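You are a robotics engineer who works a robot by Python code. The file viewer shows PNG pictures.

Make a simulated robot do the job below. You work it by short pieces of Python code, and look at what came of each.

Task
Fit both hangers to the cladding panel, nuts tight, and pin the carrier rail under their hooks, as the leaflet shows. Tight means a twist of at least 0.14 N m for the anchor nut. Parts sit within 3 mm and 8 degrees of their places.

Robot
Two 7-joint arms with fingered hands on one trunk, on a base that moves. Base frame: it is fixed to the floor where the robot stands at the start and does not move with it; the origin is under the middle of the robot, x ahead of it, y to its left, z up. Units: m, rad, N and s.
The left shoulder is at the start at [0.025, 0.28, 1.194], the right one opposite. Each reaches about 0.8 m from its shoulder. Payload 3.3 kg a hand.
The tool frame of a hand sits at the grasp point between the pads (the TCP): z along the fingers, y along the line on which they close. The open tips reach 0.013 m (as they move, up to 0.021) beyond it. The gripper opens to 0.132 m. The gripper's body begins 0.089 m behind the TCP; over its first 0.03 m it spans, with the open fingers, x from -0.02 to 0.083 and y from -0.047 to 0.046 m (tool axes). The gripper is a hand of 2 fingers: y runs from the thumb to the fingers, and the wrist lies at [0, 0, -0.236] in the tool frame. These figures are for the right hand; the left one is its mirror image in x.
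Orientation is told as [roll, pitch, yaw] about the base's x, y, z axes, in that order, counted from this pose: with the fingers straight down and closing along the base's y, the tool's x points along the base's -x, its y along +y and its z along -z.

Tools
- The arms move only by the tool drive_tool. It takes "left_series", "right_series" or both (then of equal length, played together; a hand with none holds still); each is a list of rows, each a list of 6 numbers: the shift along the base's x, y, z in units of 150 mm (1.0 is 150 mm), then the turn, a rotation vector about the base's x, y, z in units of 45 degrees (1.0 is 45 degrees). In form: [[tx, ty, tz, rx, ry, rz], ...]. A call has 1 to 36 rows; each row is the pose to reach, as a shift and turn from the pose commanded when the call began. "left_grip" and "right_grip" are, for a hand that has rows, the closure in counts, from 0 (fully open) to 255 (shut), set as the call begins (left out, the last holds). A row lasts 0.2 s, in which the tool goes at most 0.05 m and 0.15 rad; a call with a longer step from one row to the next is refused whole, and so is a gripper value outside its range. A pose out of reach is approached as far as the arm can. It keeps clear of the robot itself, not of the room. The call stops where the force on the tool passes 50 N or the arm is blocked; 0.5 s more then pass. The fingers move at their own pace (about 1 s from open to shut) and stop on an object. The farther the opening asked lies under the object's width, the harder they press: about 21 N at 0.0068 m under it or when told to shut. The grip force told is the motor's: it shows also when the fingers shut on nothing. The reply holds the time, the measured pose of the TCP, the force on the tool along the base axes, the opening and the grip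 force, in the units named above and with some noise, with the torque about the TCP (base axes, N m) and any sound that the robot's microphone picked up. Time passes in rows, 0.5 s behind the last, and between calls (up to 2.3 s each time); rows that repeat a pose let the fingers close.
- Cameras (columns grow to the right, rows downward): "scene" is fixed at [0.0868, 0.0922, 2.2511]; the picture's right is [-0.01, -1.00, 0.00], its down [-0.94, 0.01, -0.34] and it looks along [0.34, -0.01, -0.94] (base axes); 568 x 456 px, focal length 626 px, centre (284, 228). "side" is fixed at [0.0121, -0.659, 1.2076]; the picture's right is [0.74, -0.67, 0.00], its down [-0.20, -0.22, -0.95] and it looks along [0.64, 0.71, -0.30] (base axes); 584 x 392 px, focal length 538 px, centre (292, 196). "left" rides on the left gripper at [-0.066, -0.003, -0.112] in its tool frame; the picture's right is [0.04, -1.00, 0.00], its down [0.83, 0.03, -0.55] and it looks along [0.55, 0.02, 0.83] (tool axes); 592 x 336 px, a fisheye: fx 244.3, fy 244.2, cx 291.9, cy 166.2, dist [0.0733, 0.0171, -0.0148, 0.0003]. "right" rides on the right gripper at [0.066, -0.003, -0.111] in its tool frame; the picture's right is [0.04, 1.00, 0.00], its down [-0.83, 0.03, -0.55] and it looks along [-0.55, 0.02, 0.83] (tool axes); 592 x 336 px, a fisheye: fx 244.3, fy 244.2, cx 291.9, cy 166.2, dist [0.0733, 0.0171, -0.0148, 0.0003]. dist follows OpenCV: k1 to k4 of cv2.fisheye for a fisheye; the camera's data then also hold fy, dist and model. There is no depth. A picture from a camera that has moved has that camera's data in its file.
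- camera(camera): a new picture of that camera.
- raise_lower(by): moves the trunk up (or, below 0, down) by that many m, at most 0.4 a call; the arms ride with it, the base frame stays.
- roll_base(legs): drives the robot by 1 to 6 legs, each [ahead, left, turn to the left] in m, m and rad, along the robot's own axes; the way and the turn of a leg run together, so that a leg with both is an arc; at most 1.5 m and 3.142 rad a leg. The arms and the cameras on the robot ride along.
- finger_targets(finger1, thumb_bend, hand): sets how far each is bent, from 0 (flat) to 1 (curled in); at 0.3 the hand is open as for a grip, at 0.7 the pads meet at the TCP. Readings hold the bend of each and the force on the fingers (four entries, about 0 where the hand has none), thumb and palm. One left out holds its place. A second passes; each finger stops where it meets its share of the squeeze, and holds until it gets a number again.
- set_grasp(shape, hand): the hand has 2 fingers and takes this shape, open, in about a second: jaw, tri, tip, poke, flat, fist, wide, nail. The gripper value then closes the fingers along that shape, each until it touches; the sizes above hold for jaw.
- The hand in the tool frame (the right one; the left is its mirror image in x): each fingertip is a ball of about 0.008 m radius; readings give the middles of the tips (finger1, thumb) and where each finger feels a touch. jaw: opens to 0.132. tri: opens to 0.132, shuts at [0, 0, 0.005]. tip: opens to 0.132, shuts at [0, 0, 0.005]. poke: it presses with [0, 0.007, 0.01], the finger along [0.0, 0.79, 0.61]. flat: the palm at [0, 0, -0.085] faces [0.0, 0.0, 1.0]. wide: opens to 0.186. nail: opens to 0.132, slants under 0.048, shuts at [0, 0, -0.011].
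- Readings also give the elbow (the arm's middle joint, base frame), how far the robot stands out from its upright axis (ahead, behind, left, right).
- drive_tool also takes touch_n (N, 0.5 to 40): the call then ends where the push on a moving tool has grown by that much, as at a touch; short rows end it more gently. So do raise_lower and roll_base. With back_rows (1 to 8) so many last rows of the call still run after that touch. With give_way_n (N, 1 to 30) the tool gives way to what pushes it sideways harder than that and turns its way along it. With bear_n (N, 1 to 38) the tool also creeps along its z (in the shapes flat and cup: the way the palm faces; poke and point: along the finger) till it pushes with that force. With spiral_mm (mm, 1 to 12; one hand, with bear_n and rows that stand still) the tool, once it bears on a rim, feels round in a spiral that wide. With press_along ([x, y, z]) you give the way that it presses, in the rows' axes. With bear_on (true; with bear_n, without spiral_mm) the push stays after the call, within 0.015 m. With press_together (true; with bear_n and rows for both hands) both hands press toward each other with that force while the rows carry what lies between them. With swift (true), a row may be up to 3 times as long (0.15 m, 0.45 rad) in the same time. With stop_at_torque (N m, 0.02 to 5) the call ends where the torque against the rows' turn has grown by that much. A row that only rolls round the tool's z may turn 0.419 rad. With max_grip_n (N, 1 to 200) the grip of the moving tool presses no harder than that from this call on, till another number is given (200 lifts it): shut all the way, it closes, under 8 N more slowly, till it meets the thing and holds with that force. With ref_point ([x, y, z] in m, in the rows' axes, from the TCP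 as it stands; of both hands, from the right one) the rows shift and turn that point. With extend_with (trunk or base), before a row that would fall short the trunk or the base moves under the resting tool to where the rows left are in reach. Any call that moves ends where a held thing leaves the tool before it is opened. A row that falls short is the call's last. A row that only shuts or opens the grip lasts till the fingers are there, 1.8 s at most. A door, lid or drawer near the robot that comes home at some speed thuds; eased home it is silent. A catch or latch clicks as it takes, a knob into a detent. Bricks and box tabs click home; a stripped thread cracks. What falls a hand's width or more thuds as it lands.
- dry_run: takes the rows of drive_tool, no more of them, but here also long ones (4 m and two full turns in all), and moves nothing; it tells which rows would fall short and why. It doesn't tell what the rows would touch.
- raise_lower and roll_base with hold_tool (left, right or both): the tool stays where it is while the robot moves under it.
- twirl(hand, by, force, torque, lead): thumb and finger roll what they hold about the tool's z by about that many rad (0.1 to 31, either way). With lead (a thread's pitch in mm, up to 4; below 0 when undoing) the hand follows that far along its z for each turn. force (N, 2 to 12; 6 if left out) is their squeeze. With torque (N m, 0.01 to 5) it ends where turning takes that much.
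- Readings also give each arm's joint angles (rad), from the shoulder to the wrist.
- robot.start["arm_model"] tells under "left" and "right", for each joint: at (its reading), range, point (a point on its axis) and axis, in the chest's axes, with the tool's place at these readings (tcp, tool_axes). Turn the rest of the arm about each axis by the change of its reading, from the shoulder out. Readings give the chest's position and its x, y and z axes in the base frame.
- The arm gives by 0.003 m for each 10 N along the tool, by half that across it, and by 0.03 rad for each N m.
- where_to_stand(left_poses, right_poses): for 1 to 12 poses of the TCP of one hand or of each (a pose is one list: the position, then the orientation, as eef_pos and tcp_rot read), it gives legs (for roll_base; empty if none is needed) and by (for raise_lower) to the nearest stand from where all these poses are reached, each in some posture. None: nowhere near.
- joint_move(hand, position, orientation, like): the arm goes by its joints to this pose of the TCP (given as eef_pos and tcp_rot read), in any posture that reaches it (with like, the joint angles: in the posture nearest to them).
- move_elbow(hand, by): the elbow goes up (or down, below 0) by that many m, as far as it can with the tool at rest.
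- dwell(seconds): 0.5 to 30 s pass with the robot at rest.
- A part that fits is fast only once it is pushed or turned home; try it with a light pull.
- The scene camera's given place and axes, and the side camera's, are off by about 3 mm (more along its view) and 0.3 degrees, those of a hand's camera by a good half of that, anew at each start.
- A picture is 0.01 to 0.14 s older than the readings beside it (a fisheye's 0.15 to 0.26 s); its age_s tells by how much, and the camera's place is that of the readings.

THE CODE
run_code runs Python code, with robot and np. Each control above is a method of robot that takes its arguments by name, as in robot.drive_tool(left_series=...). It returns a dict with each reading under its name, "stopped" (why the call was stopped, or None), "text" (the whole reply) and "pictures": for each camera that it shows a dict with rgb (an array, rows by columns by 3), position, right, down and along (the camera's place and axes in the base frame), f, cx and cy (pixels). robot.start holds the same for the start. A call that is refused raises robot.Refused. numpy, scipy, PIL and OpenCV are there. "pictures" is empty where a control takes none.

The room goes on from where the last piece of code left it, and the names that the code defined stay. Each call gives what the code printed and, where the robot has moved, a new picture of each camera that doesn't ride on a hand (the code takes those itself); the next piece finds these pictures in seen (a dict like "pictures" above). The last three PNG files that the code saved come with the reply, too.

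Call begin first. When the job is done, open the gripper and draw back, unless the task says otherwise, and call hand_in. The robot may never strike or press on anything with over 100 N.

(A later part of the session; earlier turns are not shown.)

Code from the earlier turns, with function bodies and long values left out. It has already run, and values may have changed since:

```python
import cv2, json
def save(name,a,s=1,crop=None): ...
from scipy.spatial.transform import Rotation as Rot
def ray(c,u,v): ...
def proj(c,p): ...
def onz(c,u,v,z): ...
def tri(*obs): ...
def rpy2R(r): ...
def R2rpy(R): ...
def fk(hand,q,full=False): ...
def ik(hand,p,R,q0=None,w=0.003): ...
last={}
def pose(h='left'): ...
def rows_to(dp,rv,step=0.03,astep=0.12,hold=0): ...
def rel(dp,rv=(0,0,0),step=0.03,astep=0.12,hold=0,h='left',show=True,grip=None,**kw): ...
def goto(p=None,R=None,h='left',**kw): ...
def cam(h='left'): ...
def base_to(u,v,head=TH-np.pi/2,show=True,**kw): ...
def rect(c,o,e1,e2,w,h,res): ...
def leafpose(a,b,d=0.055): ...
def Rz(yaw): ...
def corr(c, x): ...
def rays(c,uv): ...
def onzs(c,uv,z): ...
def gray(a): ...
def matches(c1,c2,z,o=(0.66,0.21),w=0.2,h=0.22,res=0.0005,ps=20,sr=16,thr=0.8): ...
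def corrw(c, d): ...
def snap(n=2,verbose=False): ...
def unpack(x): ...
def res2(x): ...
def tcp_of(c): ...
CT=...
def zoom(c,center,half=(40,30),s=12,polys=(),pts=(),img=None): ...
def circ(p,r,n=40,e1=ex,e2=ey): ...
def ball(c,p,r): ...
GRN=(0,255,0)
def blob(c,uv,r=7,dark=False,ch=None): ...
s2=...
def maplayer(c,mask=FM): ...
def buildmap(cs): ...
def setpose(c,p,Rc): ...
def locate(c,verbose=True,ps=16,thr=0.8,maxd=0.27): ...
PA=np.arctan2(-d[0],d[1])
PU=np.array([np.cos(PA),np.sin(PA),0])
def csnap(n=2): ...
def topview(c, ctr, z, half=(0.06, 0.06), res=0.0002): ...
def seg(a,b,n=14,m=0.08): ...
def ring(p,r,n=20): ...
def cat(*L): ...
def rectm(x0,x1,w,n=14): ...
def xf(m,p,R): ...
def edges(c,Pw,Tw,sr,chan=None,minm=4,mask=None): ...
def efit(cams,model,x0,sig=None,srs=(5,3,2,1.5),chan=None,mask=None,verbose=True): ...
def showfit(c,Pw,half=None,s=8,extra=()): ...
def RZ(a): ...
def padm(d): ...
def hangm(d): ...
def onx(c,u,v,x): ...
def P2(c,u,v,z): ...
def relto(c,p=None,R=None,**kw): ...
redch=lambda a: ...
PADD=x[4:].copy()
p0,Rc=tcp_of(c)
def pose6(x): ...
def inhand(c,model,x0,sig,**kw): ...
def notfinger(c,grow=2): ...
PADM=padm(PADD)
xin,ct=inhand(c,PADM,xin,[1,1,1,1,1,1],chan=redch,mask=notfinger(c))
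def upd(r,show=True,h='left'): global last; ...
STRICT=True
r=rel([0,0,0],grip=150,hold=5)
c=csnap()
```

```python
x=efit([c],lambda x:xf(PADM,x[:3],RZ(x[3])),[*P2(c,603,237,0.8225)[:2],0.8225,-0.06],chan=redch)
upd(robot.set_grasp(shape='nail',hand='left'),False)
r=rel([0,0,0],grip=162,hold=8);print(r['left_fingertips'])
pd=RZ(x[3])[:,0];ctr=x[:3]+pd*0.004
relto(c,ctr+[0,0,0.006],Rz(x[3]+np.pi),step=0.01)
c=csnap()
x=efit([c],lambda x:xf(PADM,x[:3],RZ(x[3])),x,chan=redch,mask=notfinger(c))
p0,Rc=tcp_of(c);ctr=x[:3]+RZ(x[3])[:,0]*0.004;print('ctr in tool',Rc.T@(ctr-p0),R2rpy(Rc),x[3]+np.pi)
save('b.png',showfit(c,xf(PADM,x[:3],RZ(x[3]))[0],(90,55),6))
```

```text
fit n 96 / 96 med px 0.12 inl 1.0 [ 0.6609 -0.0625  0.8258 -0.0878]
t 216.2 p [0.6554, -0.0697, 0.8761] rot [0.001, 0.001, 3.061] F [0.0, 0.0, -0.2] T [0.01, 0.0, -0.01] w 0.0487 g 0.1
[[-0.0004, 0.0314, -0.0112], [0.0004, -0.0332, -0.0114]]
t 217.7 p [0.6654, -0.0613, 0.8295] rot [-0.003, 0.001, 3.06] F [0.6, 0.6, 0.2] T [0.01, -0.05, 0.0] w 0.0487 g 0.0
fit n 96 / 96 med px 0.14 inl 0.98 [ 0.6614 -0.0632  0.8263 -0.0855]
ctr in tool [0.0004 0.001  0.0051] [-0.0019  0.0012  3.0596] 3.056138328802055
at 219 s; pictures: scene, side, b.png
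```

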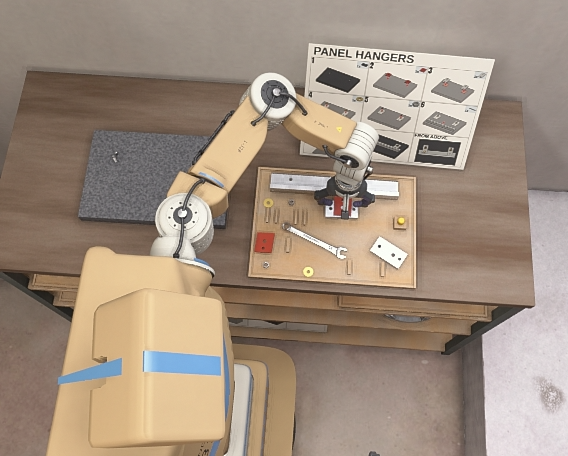

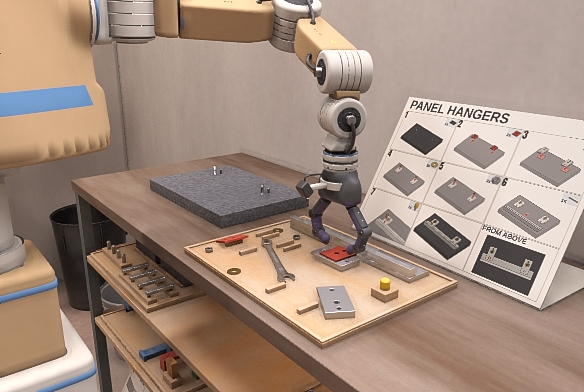

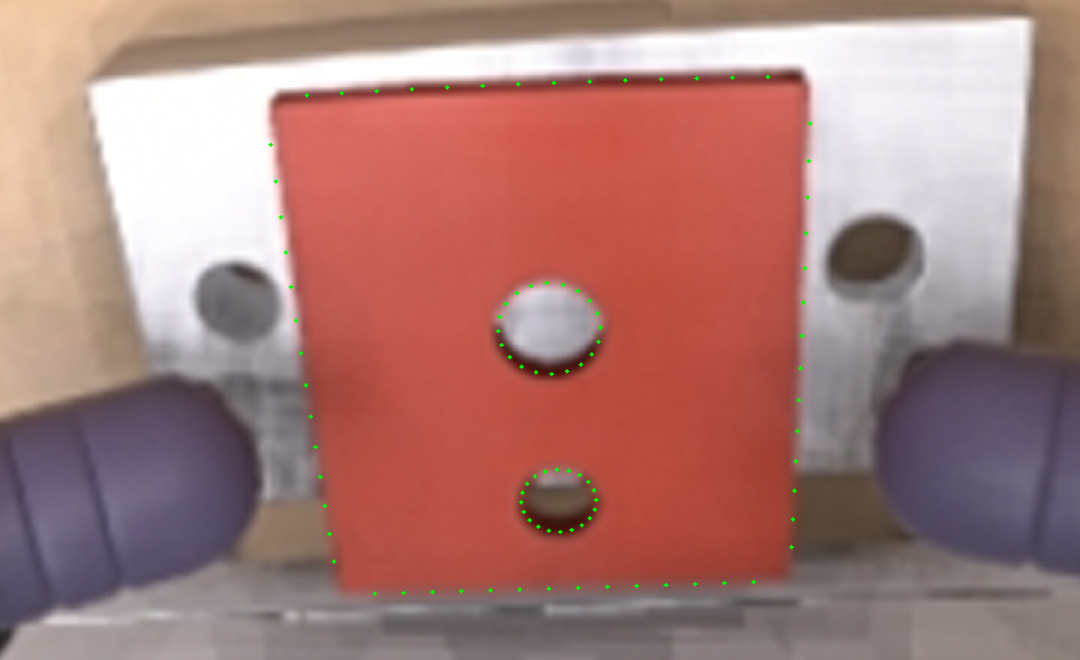

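```python
rel(Rc@np.array([0.0015,0.0015,0]),show=False)
r=rel([0,0,-0.018],step=0.0015,touch_n=2.5);print(r['left_fingertips'],r['left_finger forces'])
r=rel([0,0,0],hold=8,bear_n=3);print(r['left_fingertips'],r['left_finger forces'])
c=csnap();print(tcp_of(c)[0]);xin,ct=inhand(c,PADM,[-0.005,0,-0.006,0,0,0],[1,1,1,1,1,1],chan=redch,mask=notfinger(c))
r=rel([0,0,0],hold=6,grip=255,max_grip_n=5,bear_n=3);print(r['left_fingertips'],r['left_finger forces'])
c=csnap();xin,ct=inhand(c,PADM,xin,[1,1,1,1,1,1],chan=redch,mask=notfinger(c));save('a.png',zoom(c,(290,150),(90,55),6))
STRICT=False
r=rel([0,0,0.004],step=0.002);print(r['left_fingertips'],r['left_finger forces'])
for i in range(5):
    c=csnap(1);xin,ct=inhand(c,PADM,xin,[1,1,1,1,1,1],chan=redch,mask=notfinger(c));print(last['clock'],last['left_width'],last['left_finger forces'])
    if last['left_width']<0.03: break
    r=upd(robot.dwell(seconds=3),False)
STRICT=True
save('b.png',zoom(c,(290,150),(90,55),6))
```

```text
t 221.8 p [0.6667, -0.0661, 0.8192] rot [-0.003, 0.001, 3.06] F [-0.3, -0.1, 2.6] T [0.01, 0.02, -0.02] w 0.0488 g 0.0
    ["stopped in row 10 (left hand): the force on the tool changed by as much as was asked; the commanded pose now lies on the row's line, as far along as the tool got"]
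[[-0.0004, 0.0314, -0.0112], [0.0004, -0.0332, -0.0114]] [1.0, 0.0, 0.0, 0.1, 1.2, 0.0]
t 223.9 p [0.6667, -0.0659, 0.8194] rot [-0.003, 0.001, 3.06] F [0.5, 0.0, 4.4] T [0.08, 0.0, 0.03] w 0.0488 g 0.1
[[0.0004, 0.0325, -0.0103], [-0.0006, -0.0331, -0.0107]] [0.7, 0.0, 0.1, 0.0, 3.5, 0.0]
[ 0.6648 -0.0648  0.8194]
fit n 96 / 96 med px 0.12 inl 0.95 [-0.0052 -0.0026 -0.0054 -0.0189  0.0154  0.0053]
t 226.5 p [0.6657, -0.0659, 0.8175] rot [-0.001, 0.001, 3.06] F [0.8, 0.7, 2.2] T [0.01, 0.02, -0.01] w 0.0376 g 5.2
[[-0.0004, 0.0267, -0.0115], [0.0, -0.028, -0.011]] [4.9, 0.1, 0.0, 0.0, 5.2, 0.0]
fit n 88 / 96 med px 0.1 inl 0.98 [-0.0054 -0.0009 -0.0061 -0.0008  0.011   0.0039]
t 228.2 p [0.6673, -0.0662, 0.8224] rot [-0.001, 0.001, 3.06] F [0.6, 0.3, -1.0] T [-0.02, -0.02, 0.03] w 0.0374 g 5.4
[[-0.0004, 0.0267, -0.0115], [0.0, -0.028, -0.011]] [4.0, 0.0, 0.0, 0.0, 3.9, 0.0]
fit n 88 / 96 med px 0.13 inl 0.99 [-0.0055 -0.0005 -0.0054  0.0018  0.0139  0.0034]
229.2 0.0374 [4.0, 0.0, 0.1, 0.0, 4.0, 0.0]
fit n 88 / 96 med px 0.14 inl 0.97 [-0.0056 -0.0005 -0.0055  0.0013  0.0137  0.0035]
233.2 0.0374 [4.0, 0.0, 0.1, 0.1, 4.0, 0.1]
fit n 88 / 96 med px 0.16 inl 0.97 [-0.0055 -0.0005 -0.0055  0.0018  0.0136  0.0034]
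237.3 0.0374 [4.0, 0.0, 0.0, 0.1, 4.0, 0.1]
fit n 88 / 96 med px 0.16 inl 0.97 [-0.0055 -0.0005 -0.0055  0.0018  0.0127  0.0041]
241.3 0.0374 [4.0, 0.0, 0.0, 0.0, 4.0, 0.0]
fit n 88 / 96 med px 0.16 inl 0.95 [-0.0055 -0.0005 -0.0054  0.0019  0.0138  0.0034]
245.3 0.0374 [4.0, 0.0, 0.1, 0.1, 4.0, 0.1]
at 248 s; pictures: scene, side, a.png, b.png
```

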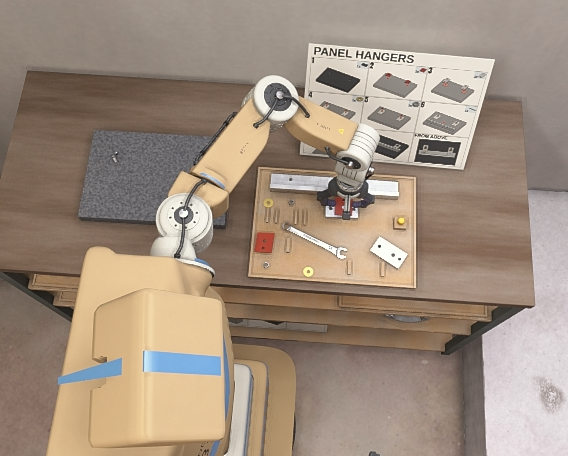

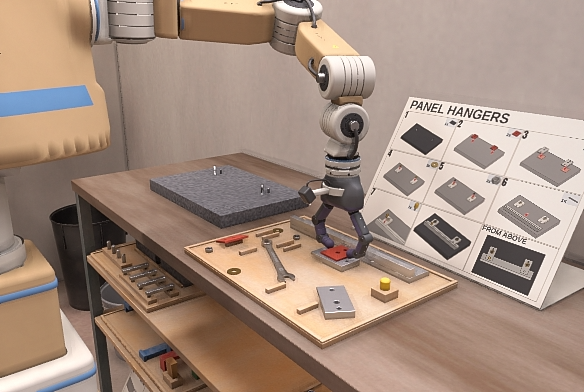

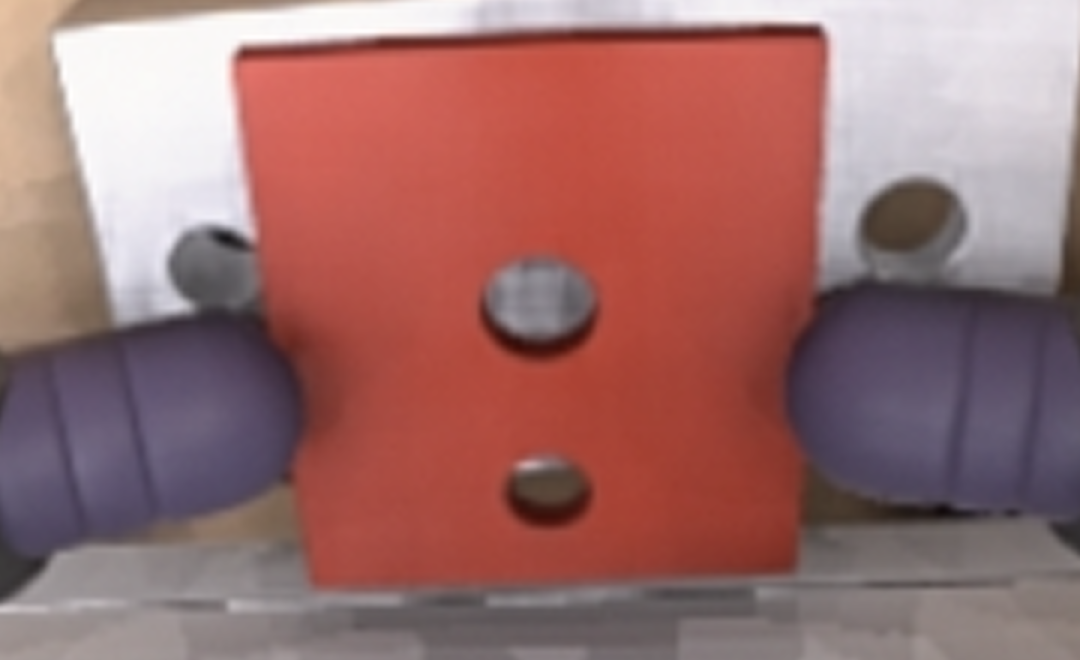

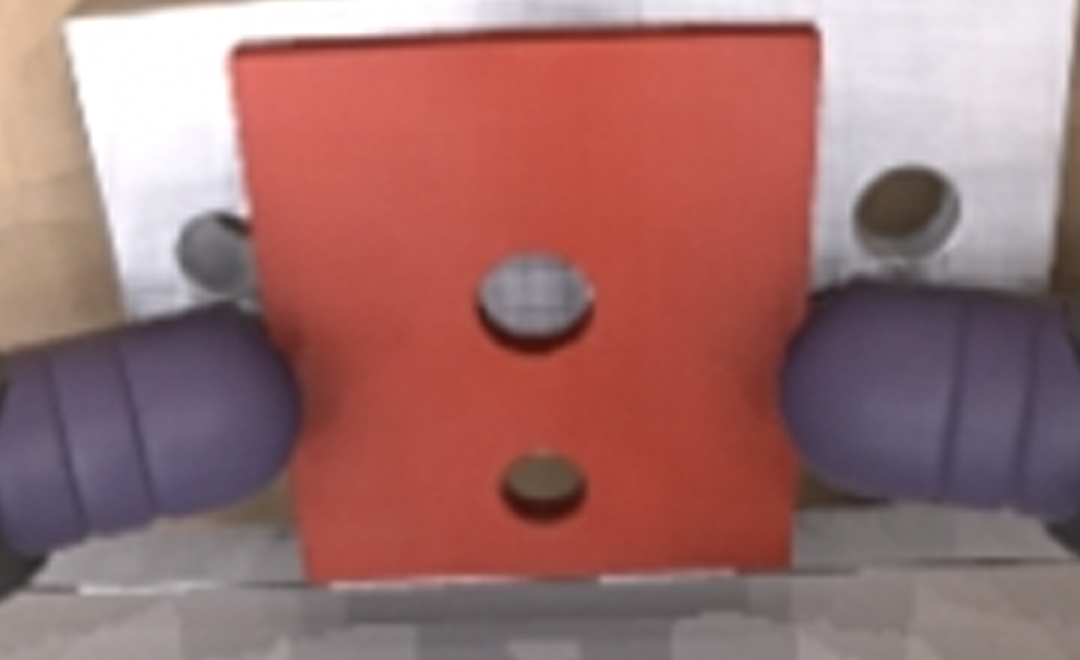

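```python
HD=np.array([0.0525,0.028,0.044,0.0048,0.0039,0.0395,0.0042]);HM=hangm(HD)
p0,Rc=tcp_of(c)
# near edge of the hanger, in the tool frame, against the pad's near edge
hz=-0.0055+0.0025+0.0035
e1=onz(CT,200+540/6,95+8/6,hz);print('hanger edge',e1,'pad near edge',xin[0]-PADD[0])
sh=e1[0]-0.0185-(xin[0]-PADD[0]);print(sh)
r=rel(Rc@np.array([sh,0,0]),step=0.002)
c=csnap(1);save('a.png',zoom(c,(290,150),(110,65),5))
r=rel([0,0,-0.008],step=0.001,touch_n=1.2)
r=rel([0,0,0],grip=160,hold=4)
r=rel([0,0,0.035],step=0.01)
upd(robot.set_grasp(shape='jaw',hand='left'),False)
r=rel([0,0,0],grip=150,hold=8);print(r['left_fingertips'])
c=csnap();save('b.png',c['rgb'],2)
```

```text
hanger edge [-0.0277 -0.0021  0.0005] pad near edge -0.02771916180573136
-0.018436452366167273
t 251.3 p [0.6482, -0.0647, 0.8221] rot [-0.001, 0.001, 3.06] F [0.2, 0.4, -0.8] T [-0.02, -0.03, -0.02] w 0.0374 g 5.2
t 253.8 p [0.648, -0.0637, 0.8205] rot [-0.001, 0.001, 3.06] F [-0.8, -0.7, -0.2] T [-0.02, 0.01, -0.02] w 0.0374 g 5.3
    ["stopped in row 5 (left hand): the force on the tool changed by as much as was asked; the commanded pose now lies on the row's line, as far along as the tool got"]
t 255.5 p [0.6478, -0.0637, 0.8205] rot [-0.001, 0.001, 3.06] F [-0.4, 0.7, 0.3] T [0.03, 0.0, 0.01] w 0.0493 g 0.0
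t 256.8 p [0.6483, -0.0627, 0.8545] rot [-0.001, 0.001, 3.06] F [0.2, -0.5, 0.3] T [0.0, 0.02, 0.02] w 0.0493 g 0.0
t 261.2 p [0.6482, -0.0627, 0.8544] rot [-0.001, 0.001, 3.06] F [-0.3, -0.1, 0.3] T [0.01, -0.02, 0.0] w 0.0544 g 0.0
[[0.0001, 0.035, 0.0054], [0.0002, -0.0362, 0.0042]]
at 262 s; pictures: scene, side, a.png, b.png
```

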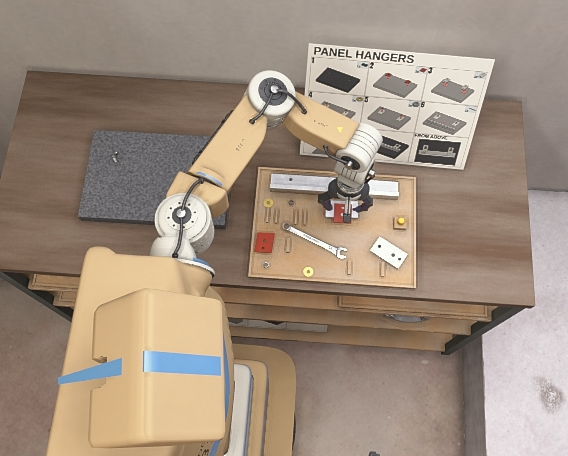

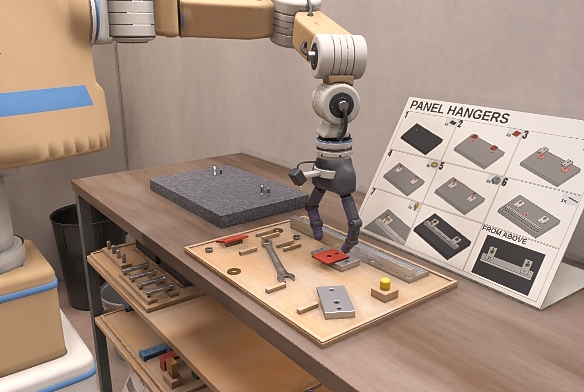

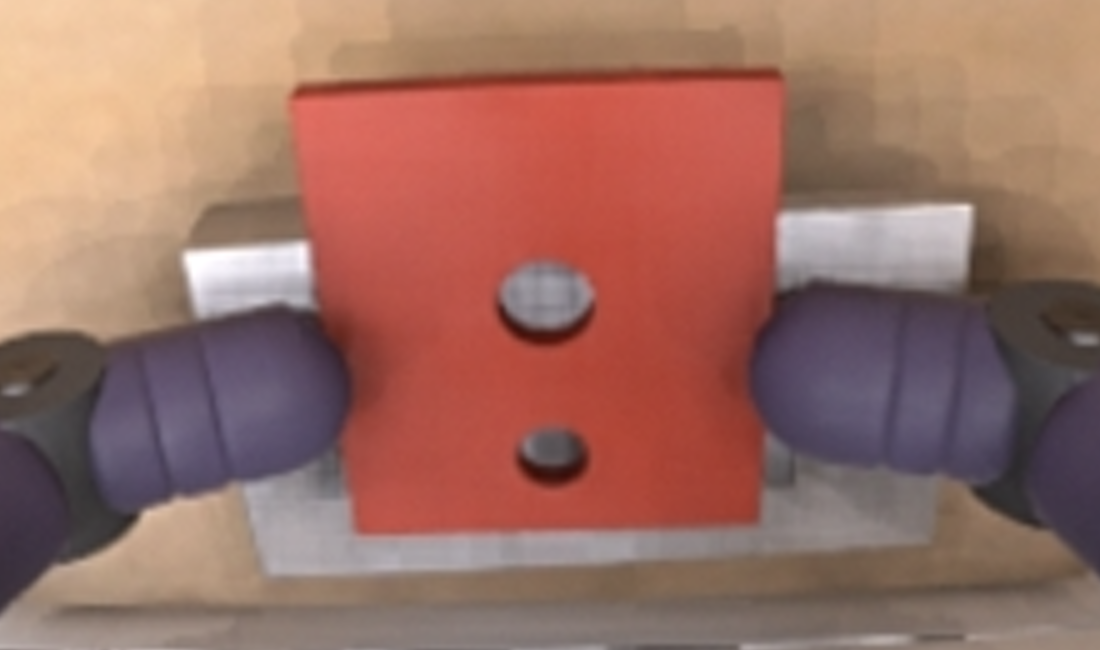

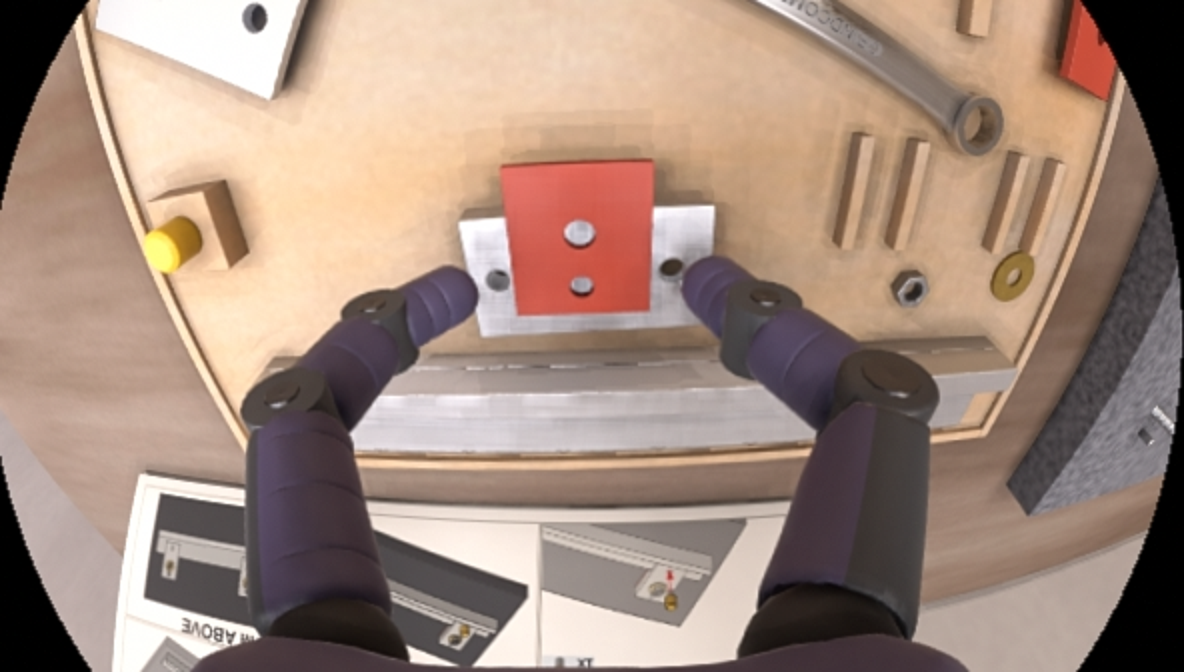

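```python
x=efit([c],lambda x:xf(PADM,x[:3],RZ(x[3])),[*P2(c,580,232,0.825)[:2],0.825,-0.085],chan=redch)
pd=RZ(x[3])[:,0]
print('hanger edge along the pad',(P2(c,480,207,x[2]-0.003)-x[:3])@pd,(P2(c,680,205,x[2]-0.003)-x[:3])@pd)
ctr=x[:3]-pd*0.0162
relto(c,ctr+[0,0,0.016],Rz(x[3]+np.pi),step=0.01)
c=csnap()
xin,ct=inhand(c,PADM,[0.016,0,0.016,0,0,0],[1,1,1,0.003,0.003,1],chan=redch,mask=notfinger(c))
p0,Rc=tcp_of(c)
r=rel(Rc@(xin[:3]-[0.0162,-0.0005,0.0035]),step=0.002,touch_n=3)
c=csnap()
xin,ct=inhand(c,PADM,[0.016,0,0.0035,0,0,0],[1,1,1,0.003,0.003,1],chan=redch,mask=notfinger(c))
save('a.png',showfit(ct,xf(PADM,*pose6(xin))[0],(90,55),6))
```

```text
fit n 96 / 96 med px 0.11 inl 1.0 [ 0.6434 -0.061   0.8247 -0.0874]
hanger edge along the pad -0.00904837174210483 -0.007393387238308109
t 263.2 p [0.6262, -0.062, 0.841] rot [-0.003, 0.0, 3.052] F [-0.3, 0.3, 0.1] T [0.02, 0.03, 0.05] w 0.0544 g 0.1
fit n 96 / 96 med px 0.12 inl 0.97 [ 0.0159 -0.0004  0.0156 -0.0002  0.0099 -0.0046]
t 266.1 p [0.6271, -0.062, 0.8297] rot [-0.003, -0.002, 3.05] F [-0.6, 0.4, 0.0] T [0.01, 0.01, 0.01] w 0.0544 g 0.0
fit n 96 / 96 med px 0.12 inl 0.89 [ 0.0158 -0.0007  0.0039 -0.0004  0.0086 -0.0053]
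at 267 s; pictures: scene, side, a.png
```

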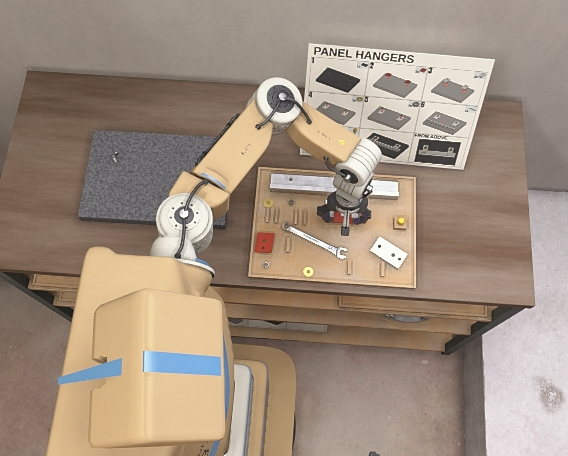

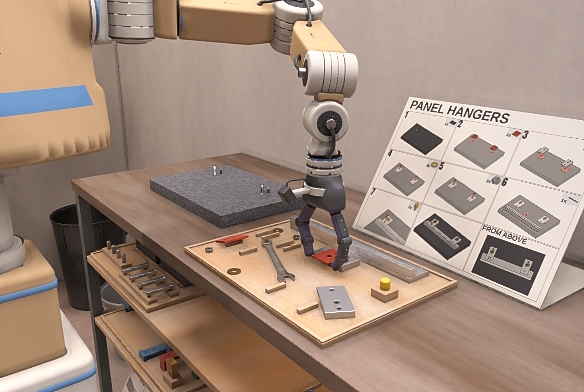

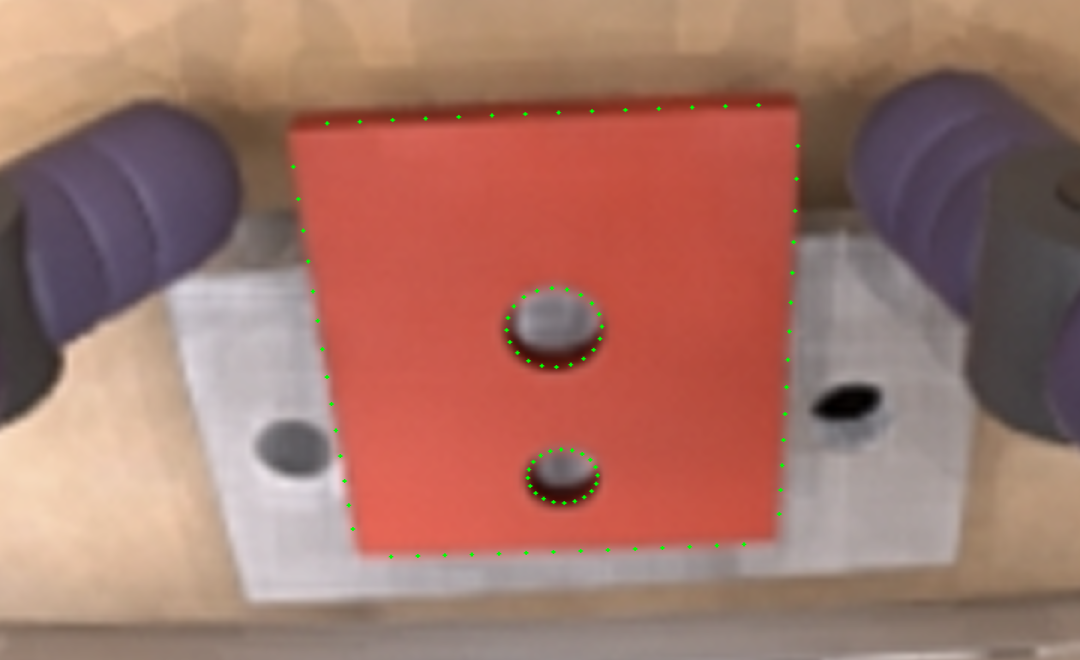

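```python
rel(Rc@np.array([-0.001,0,0.0003]),show=False)
r=rel([0,0,0],hold=8,grip=255,max_grip_n=7.5);print(r['left_fingertips'],r['left_finger forces'])
r=rel([0,0,0.006],step=0.002);print(r['left_fingertips'],r['left_finger forces'])
c=csnap();xin,ct=inhand(c,PADM,xin,[1]*6,chan=redch,mask=notfinger(c))
r=rel(Rc@np.array([0.012,0,0]),step=0.012);r=rel(Rc@np.array([-0.012,0,0]),step=0.012)
c=csnap();xin,ct=inhand(c,PADM,xin,[1]*6,chan=redch,mask=notfinger(c))
save('a.png',showfit(ct,xf(PADM,*pose6(xin))[0],(90,55),6))
```

```text
t 270.3 p [0.6255, -0.0612, 0.8288] rot [-0.003, -0.002, 3.05] F [-0.4, -0.3, -0.8] T [-0.01, 0.04, 0.01] w 0.0416 g 7.5
[[-0.0003, 0.0282, 0.0046], [0.0005, -0.0275, 0.0044]] [6.0, 0.0, 0.1, 0.0, 5.8, 0.0]
t 271.2 p [0.6254, -0.0608, 0.8351] rot [-0.003, -0.002, 3.052] F [0.2, 0.2, 0.2] T [0.0, -0.02, 0.0] w 0.0416 g 7.7
[[-0.0003, 0.0282, 0.0046], [0.0005, -0.0275, 0.0044]] [5.8, 0.0, 0.1, 0.1, 5.9, 0.0]
fit n 90 / 96 med px 0.28 inl 0.78 [ 0.0164 -0.0001  0.0035  0.0031 -0.0031 -0.0011]
t 273.0 p [0.6381, -0.061, 0.8344] rot [-0.003, -0.002, 3.05] F [0.2, -0.2, -0.2] T [0.0, 0.02, 0.0] w 0.0416 g 7.0
t 273.7 p [0.6247, -0.0611, 0.8358] rot [-0.003, 0.0, 3.052] F [-0.4, -0.2, 0.1] T [0.0, 0.01, 0.01] w 0.0416 g 8.0
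fit n 90 / 96 med px 0.27 inl 0.74 [ 0.0164 -0.0002  0.0035 -0.002  -0.0072 -0.0008]
at 275 s; pictures: scene, side, a.png
```

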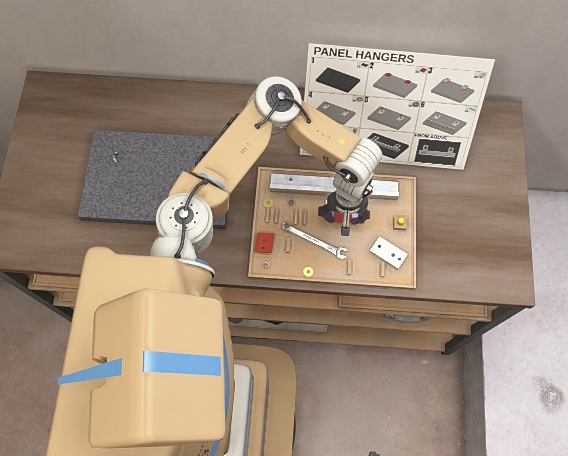

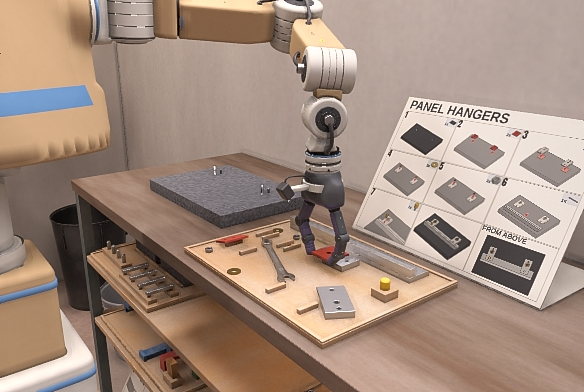

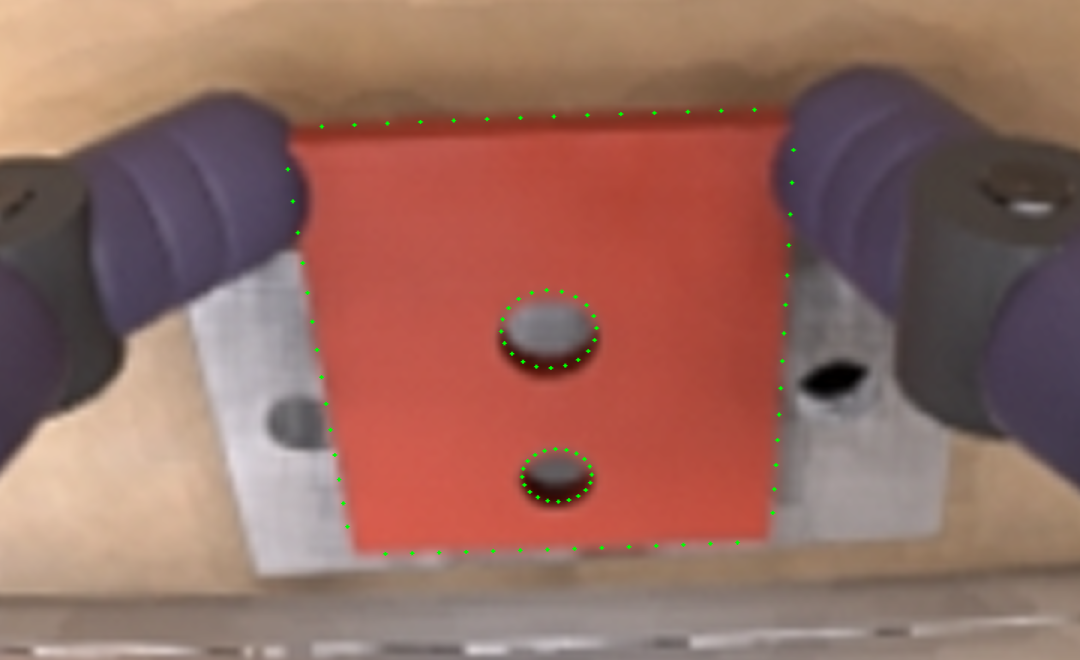

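```python
goto([0.63,-0.061,0.885],Rz(PA+np.pi),step=0.012)
base_to(0.155,0.70)
goto(s2-PU*0.0164+[0,0,0.022],step=0.012)
c=locate(snap(3))
rch=lambda a:a[...,0]
xin,ct=inhand(c,PADM,xin,[1]*6,chan=rch,mask=notfinger(c))
save('a.png',c['rgb'],2);save('b.png',showfit(ct,xf(PADM,*pose6(xin))[0],(60,50),9))
```

```text
t 276.1 p [0.6308, -0.0609, 0.883] rot [0.001, -0.005, 3.059] F [0.8, 0.2, -0.2] T [0.0, 0.03, -0.01] w 0.0416 g 7.7
t 278.8 p [0.6636, 0.3108, 0.8837] rot [-0.001, -0.002, 3.063] F [-0.8, 0.7, -0.7] T [0.0, 0.0, -0.01] w 0.0416 g 8.2
base u,v,head 0.15922740634912802 0.6966864740091698 -1.654
t 281.1 p [0.76, 0.2866, 0.8783] rot [-0.001, -0.003, 3.063] F [0.1, 0.2, -0.2] T [-0.02, -0.01, -0.03] w 0.0416 g 7.1
loc n 660 med 0.029 tcp [0.7598 0.2859 0.8775] [ 0.0017 -0.0021  3.0618] read-loc [0.5597 0.4356 0.7983]
fit n 89 / 96 med px 0.25 inl 0.73 [ 0.0161 -0.0001  0.0036  0.0085  0.0002 -0.0019]
at 282 s; pictures: scene, side, a.png, b.png
```

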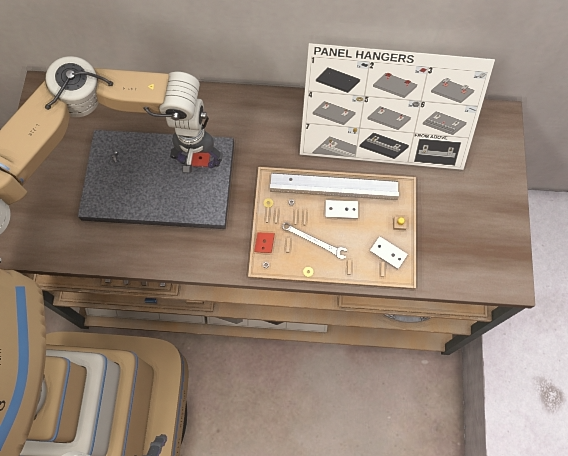

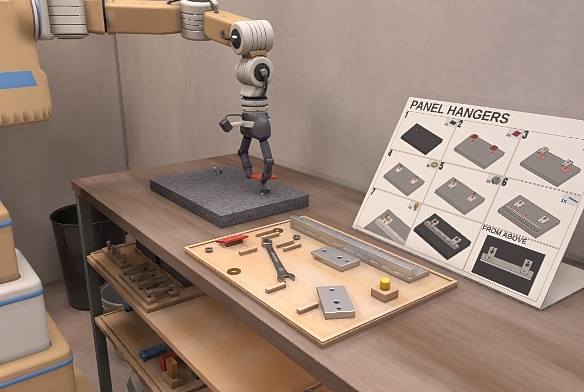

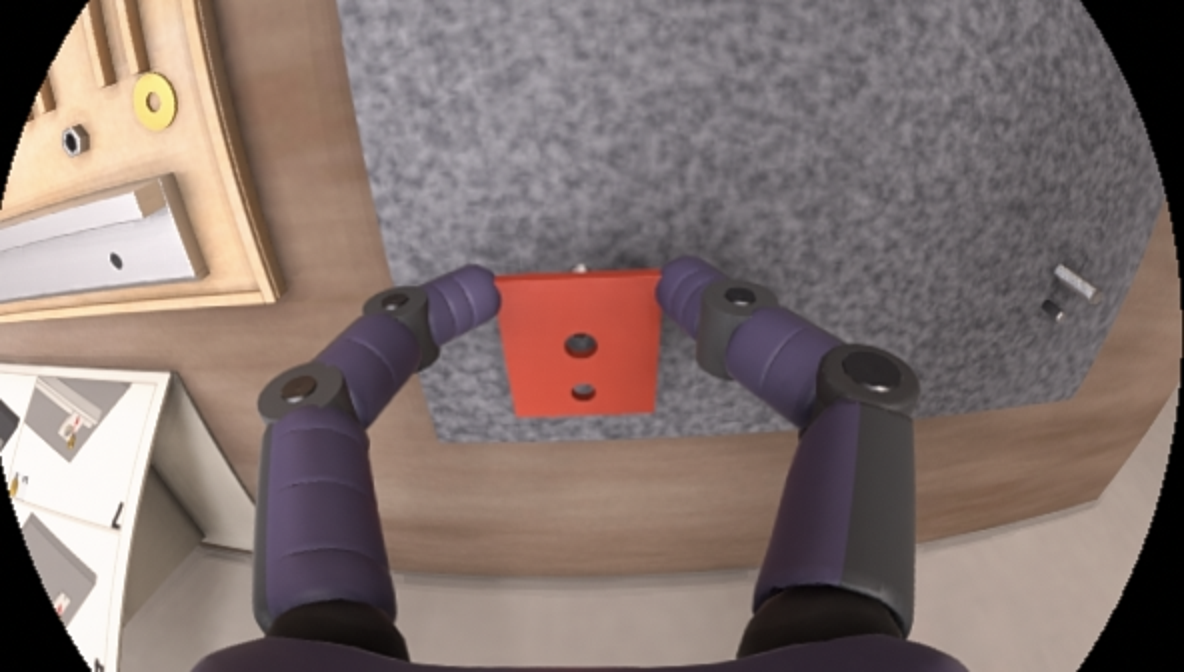

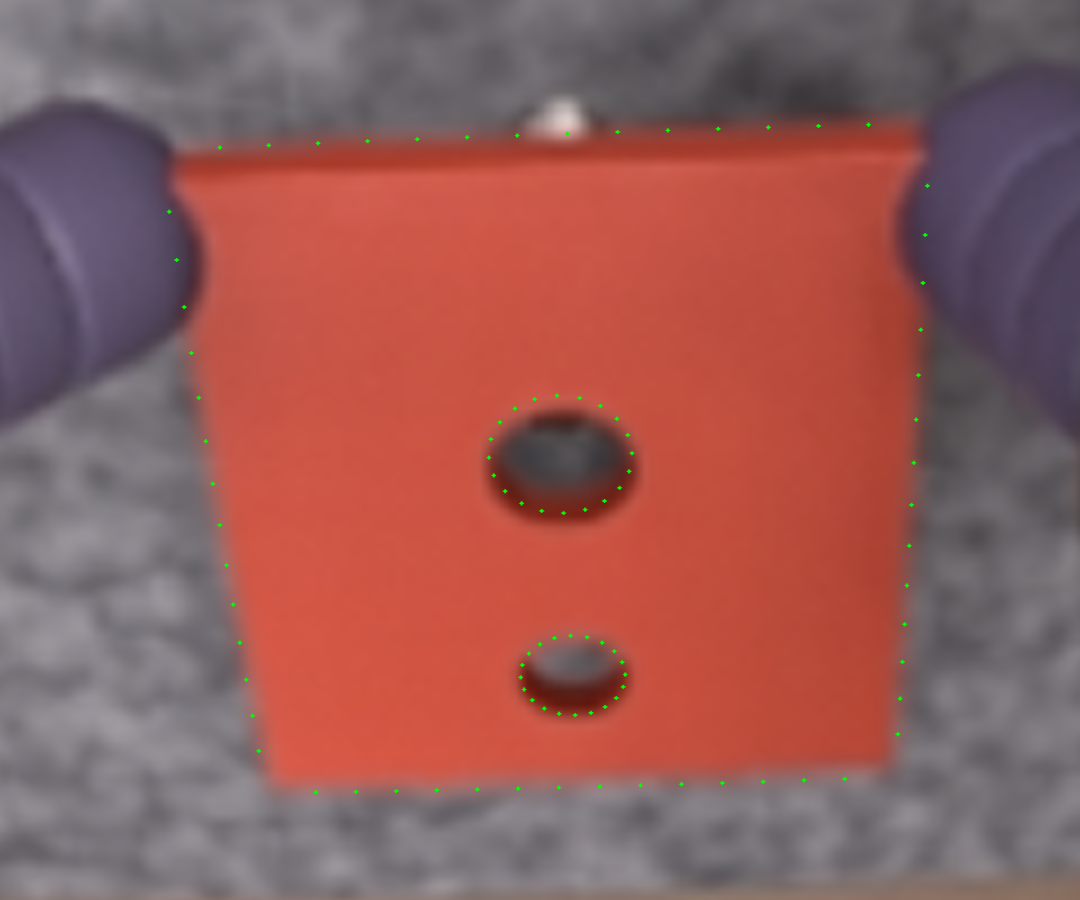

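```python
def padm2(d,t=0.003):
    w=d[2]/2
    return cat(seg((-d[0],-w,0),(d[1],-w,0)),seg((d[1],-w,0),(d[1],w,0)),seg((d[1],w,0),(-d[0],w,0)),seg((-d[0],w,-t),(-d[0],-w,-t)),ring((0,0,0),d[3]),ring((0.018,0,0),d[4]))
xx_=efit([ct],lambda x:xf(padm2(x[6:]),*pose6(x[:6])),np.r_[0.0168,0,0.0035,0,0,0,0.022,0.028,0.044,0.0047,0.0038],sig=[1,1,0.001,0.02,0.02,1,1,1,0.0002,1,1],chan=rch,mask=notfinger(c),srs=(2,1.5,1.2))
xin=xx_[:6];PADD2=xx_[6:];PADM2=padm2(PADD2)
save('b.png',showfit(ct,xf(PADM2,*pose6(xin))[0],(60,50),9))
def align(c,xin,target,yaw,level=False,**kw):
    # put the part's origin at target with the given yaw
    pp,Rp=pose6(xin);p0,Rc=c['loc'];Rw=Rc@Rp
    if level: Rn=RZ(yaw)@Rp.T
    else:
        Rv=Rz(R2rpy(Rc)[2]);a=(Rv@Rp)[:,0];Rn=RZ(yaw-np.arctan2(a[1],a[0]))@Rv
    print('part now',p0+Rc@pp,'err mm',(p0+Rc@pp-target)*1000,'rpy',Rot.from_matrix(Rw).as_euler('xyz')-[0,0,yaw])
    return relto(c,np.array(target)-Rn@pp,Rn,**kw)
def where(c,xin,target,yaw):
    pp,Rp=pose6(xin);p0,Rc=c['loc'];Rw=Rc@Rp
    print('part now',p0+Rc@pp,'err mm',(p0+Rc@pp-target)*1000,'rpy',Rot.from_matrix(Rw).as_euler('xyz')-[0,0,yaw])
    return p0+Rc@pp-target
align(c,xin,s2+[0,0,0.0055],PA,step=0.004)
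c=locate(snap(3));xin,ct=inhand(c,PADM2,xin,[1,1,0.0005,0.01,0.01,1],chan=rch,mask=notfinger(c),srs=(2,1.5));where(c,xin,s2,PA)
save('a.png',zoom(c,(290,175),(60,50),9,polys=[(proj(c,circ(s2,0.0031)),GRN)]))
```

```text
fit n 90 / 96 med px 0.1 inl 0.97 [ 0.0171 -0.0001  0.0034 -0.0005 -0.0587 -0.0005  0.0223  0.0282  0.044   0.0045  0.0036]
part now [0.7769 0.2846 0.8741] err mm [ 1.0824  0.4908 13.1627] rpy [-0.0022  0.0607  0.0001]
t 283.1 p [0.7605, 0.287, 0.8643] rot [-0.003, -0.002, 3.063] F [1.2, -0.6, -0.5] T [0.02, 0.0, 0.01] w 0.0416 g 7.2
loc n 672 med 0.033 tcp [0.7597 0.2853 0.8646] [ 0.0016 -0.0024  3.0619] read-loc [ 0.7738  1.7259 -0.0598]
fit n 90 / 96 med px 0.08 inl 0.99 [ 0.0171 -0.0002  0.0034  0.0003 -0.0595  0.0002]
part now [0.7768 0.2841 0.8611] err mm [ 1.0207 -0.0642  5.629 ] rpy [-0.0013  0.0619 -0.0003]
at 284 s; pictures: scene, side, b.png, a.png
```

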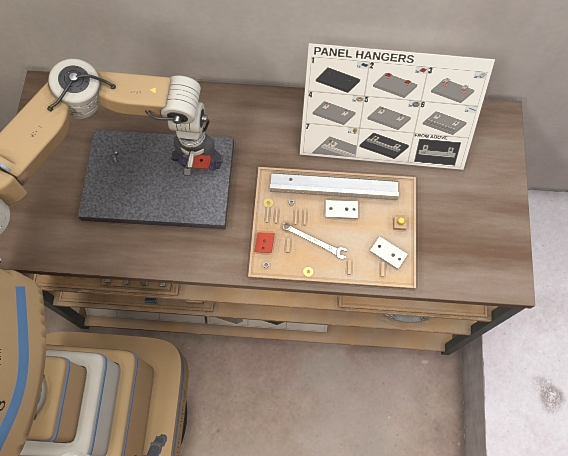

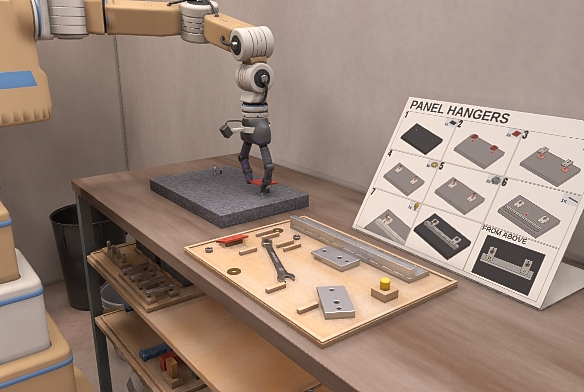

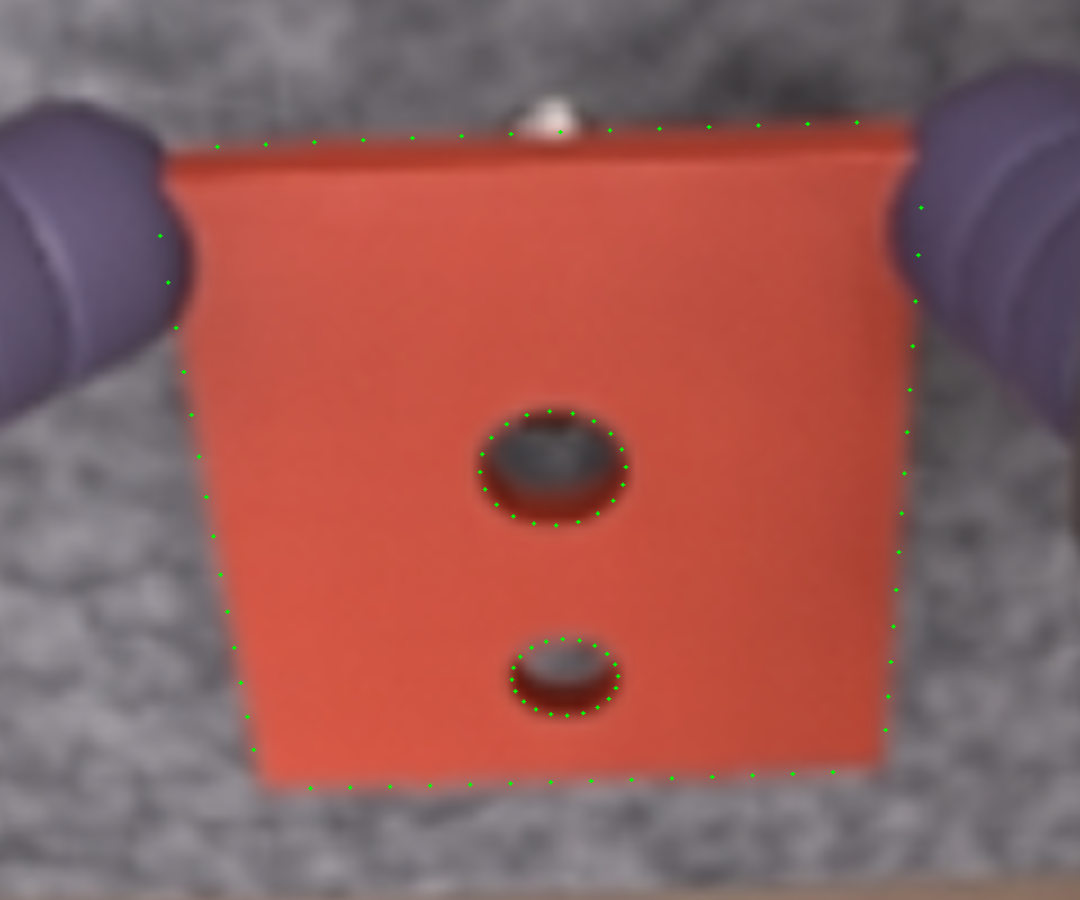

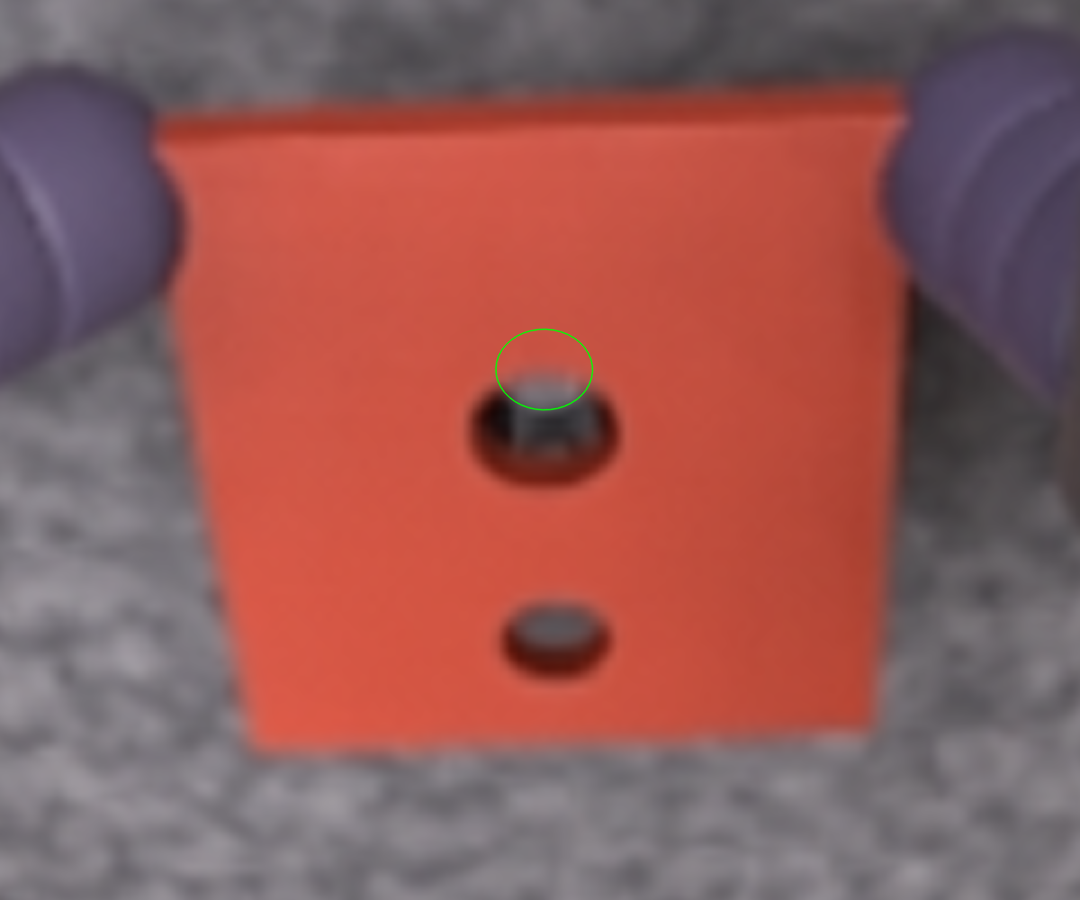

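```python
def meas(model,sig=[1,1,0.0005,0.01,0.01,1],chan=rch,n=2,srs=(2,1.5),verbose=False):
    global c,xin,ct
    c=locate(snap(n),verbose=verbose);xin,ct=inhand(c,model,xin,sig,chan=chan,mask=notfinger(c),srs=srs,verbose=verbose);return c
def servo(model,target,yaw,tol=0.0003,nmax=5,**kw):
    for i in range(nmax):
        e=where(c,xin,target,yaw)
        if np.hypot(*e[:2])<tol and abs(e[2])<0.001: return True
        pp,Rp=pose6(xin);a=(c['loc'][1]@Rp)[:,0];dy=yaw-np.arctan2(a[1],a[0]);dy=(dy+np.pi)%(2*np.pi)-np.pi
        dy=dy if abs(dy)>0.006 else 0
        arm=c['loc'][1]@pp
        rel(-e-(RZ(dy)@arm-arm),[0,0,dy],step=0.003,hold=1,show=False)
        meas(model,**kw)
    where(c,xin,target,yaw);return False
print(servo(PADM2,s2+[0,0,0.0045],PA))
save('a.png',zoom(c,(290,175),(60,50),6,polys=[(proj(c,circ(s2,0.0031)),GRN)]))
```

```text
part now [0.7768 0.2841 0.8611] err mm [ 1.0207 -0.0642  1.129 ] rpy [-0.0013  0.0619 -0.0003]
part now [0.7759 0.2838 0.8601] err mm [ 0.1673 -0.373   0.1366] rpy [-0.0046  0.0617 -0.0023]
part now [0.7759 0.2838 0.8601] err mm [ 0.1482 -0.3713  0.1328] rpy [-0.0061  0.0618 -0.0024]
part now [0.775  0.2844 0.8592] err mm [-0.8086  0.2797 -0.7357] rpy [-0.0043  0.0631 -0.0021]
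part now [0.775  0.2841 0.8593] err mm [-0.7279 -0.043  -0.6629] rpy [-0.0051  0.0633 -0.0027]
part now [0.7762 0.2837 0.8594] err mm [ 0.3962 -0.4029 -0.5826] rpy [-0.0048  0.064  -0.0028]
False
at 292 s; pictures: scene, side, a.png
```

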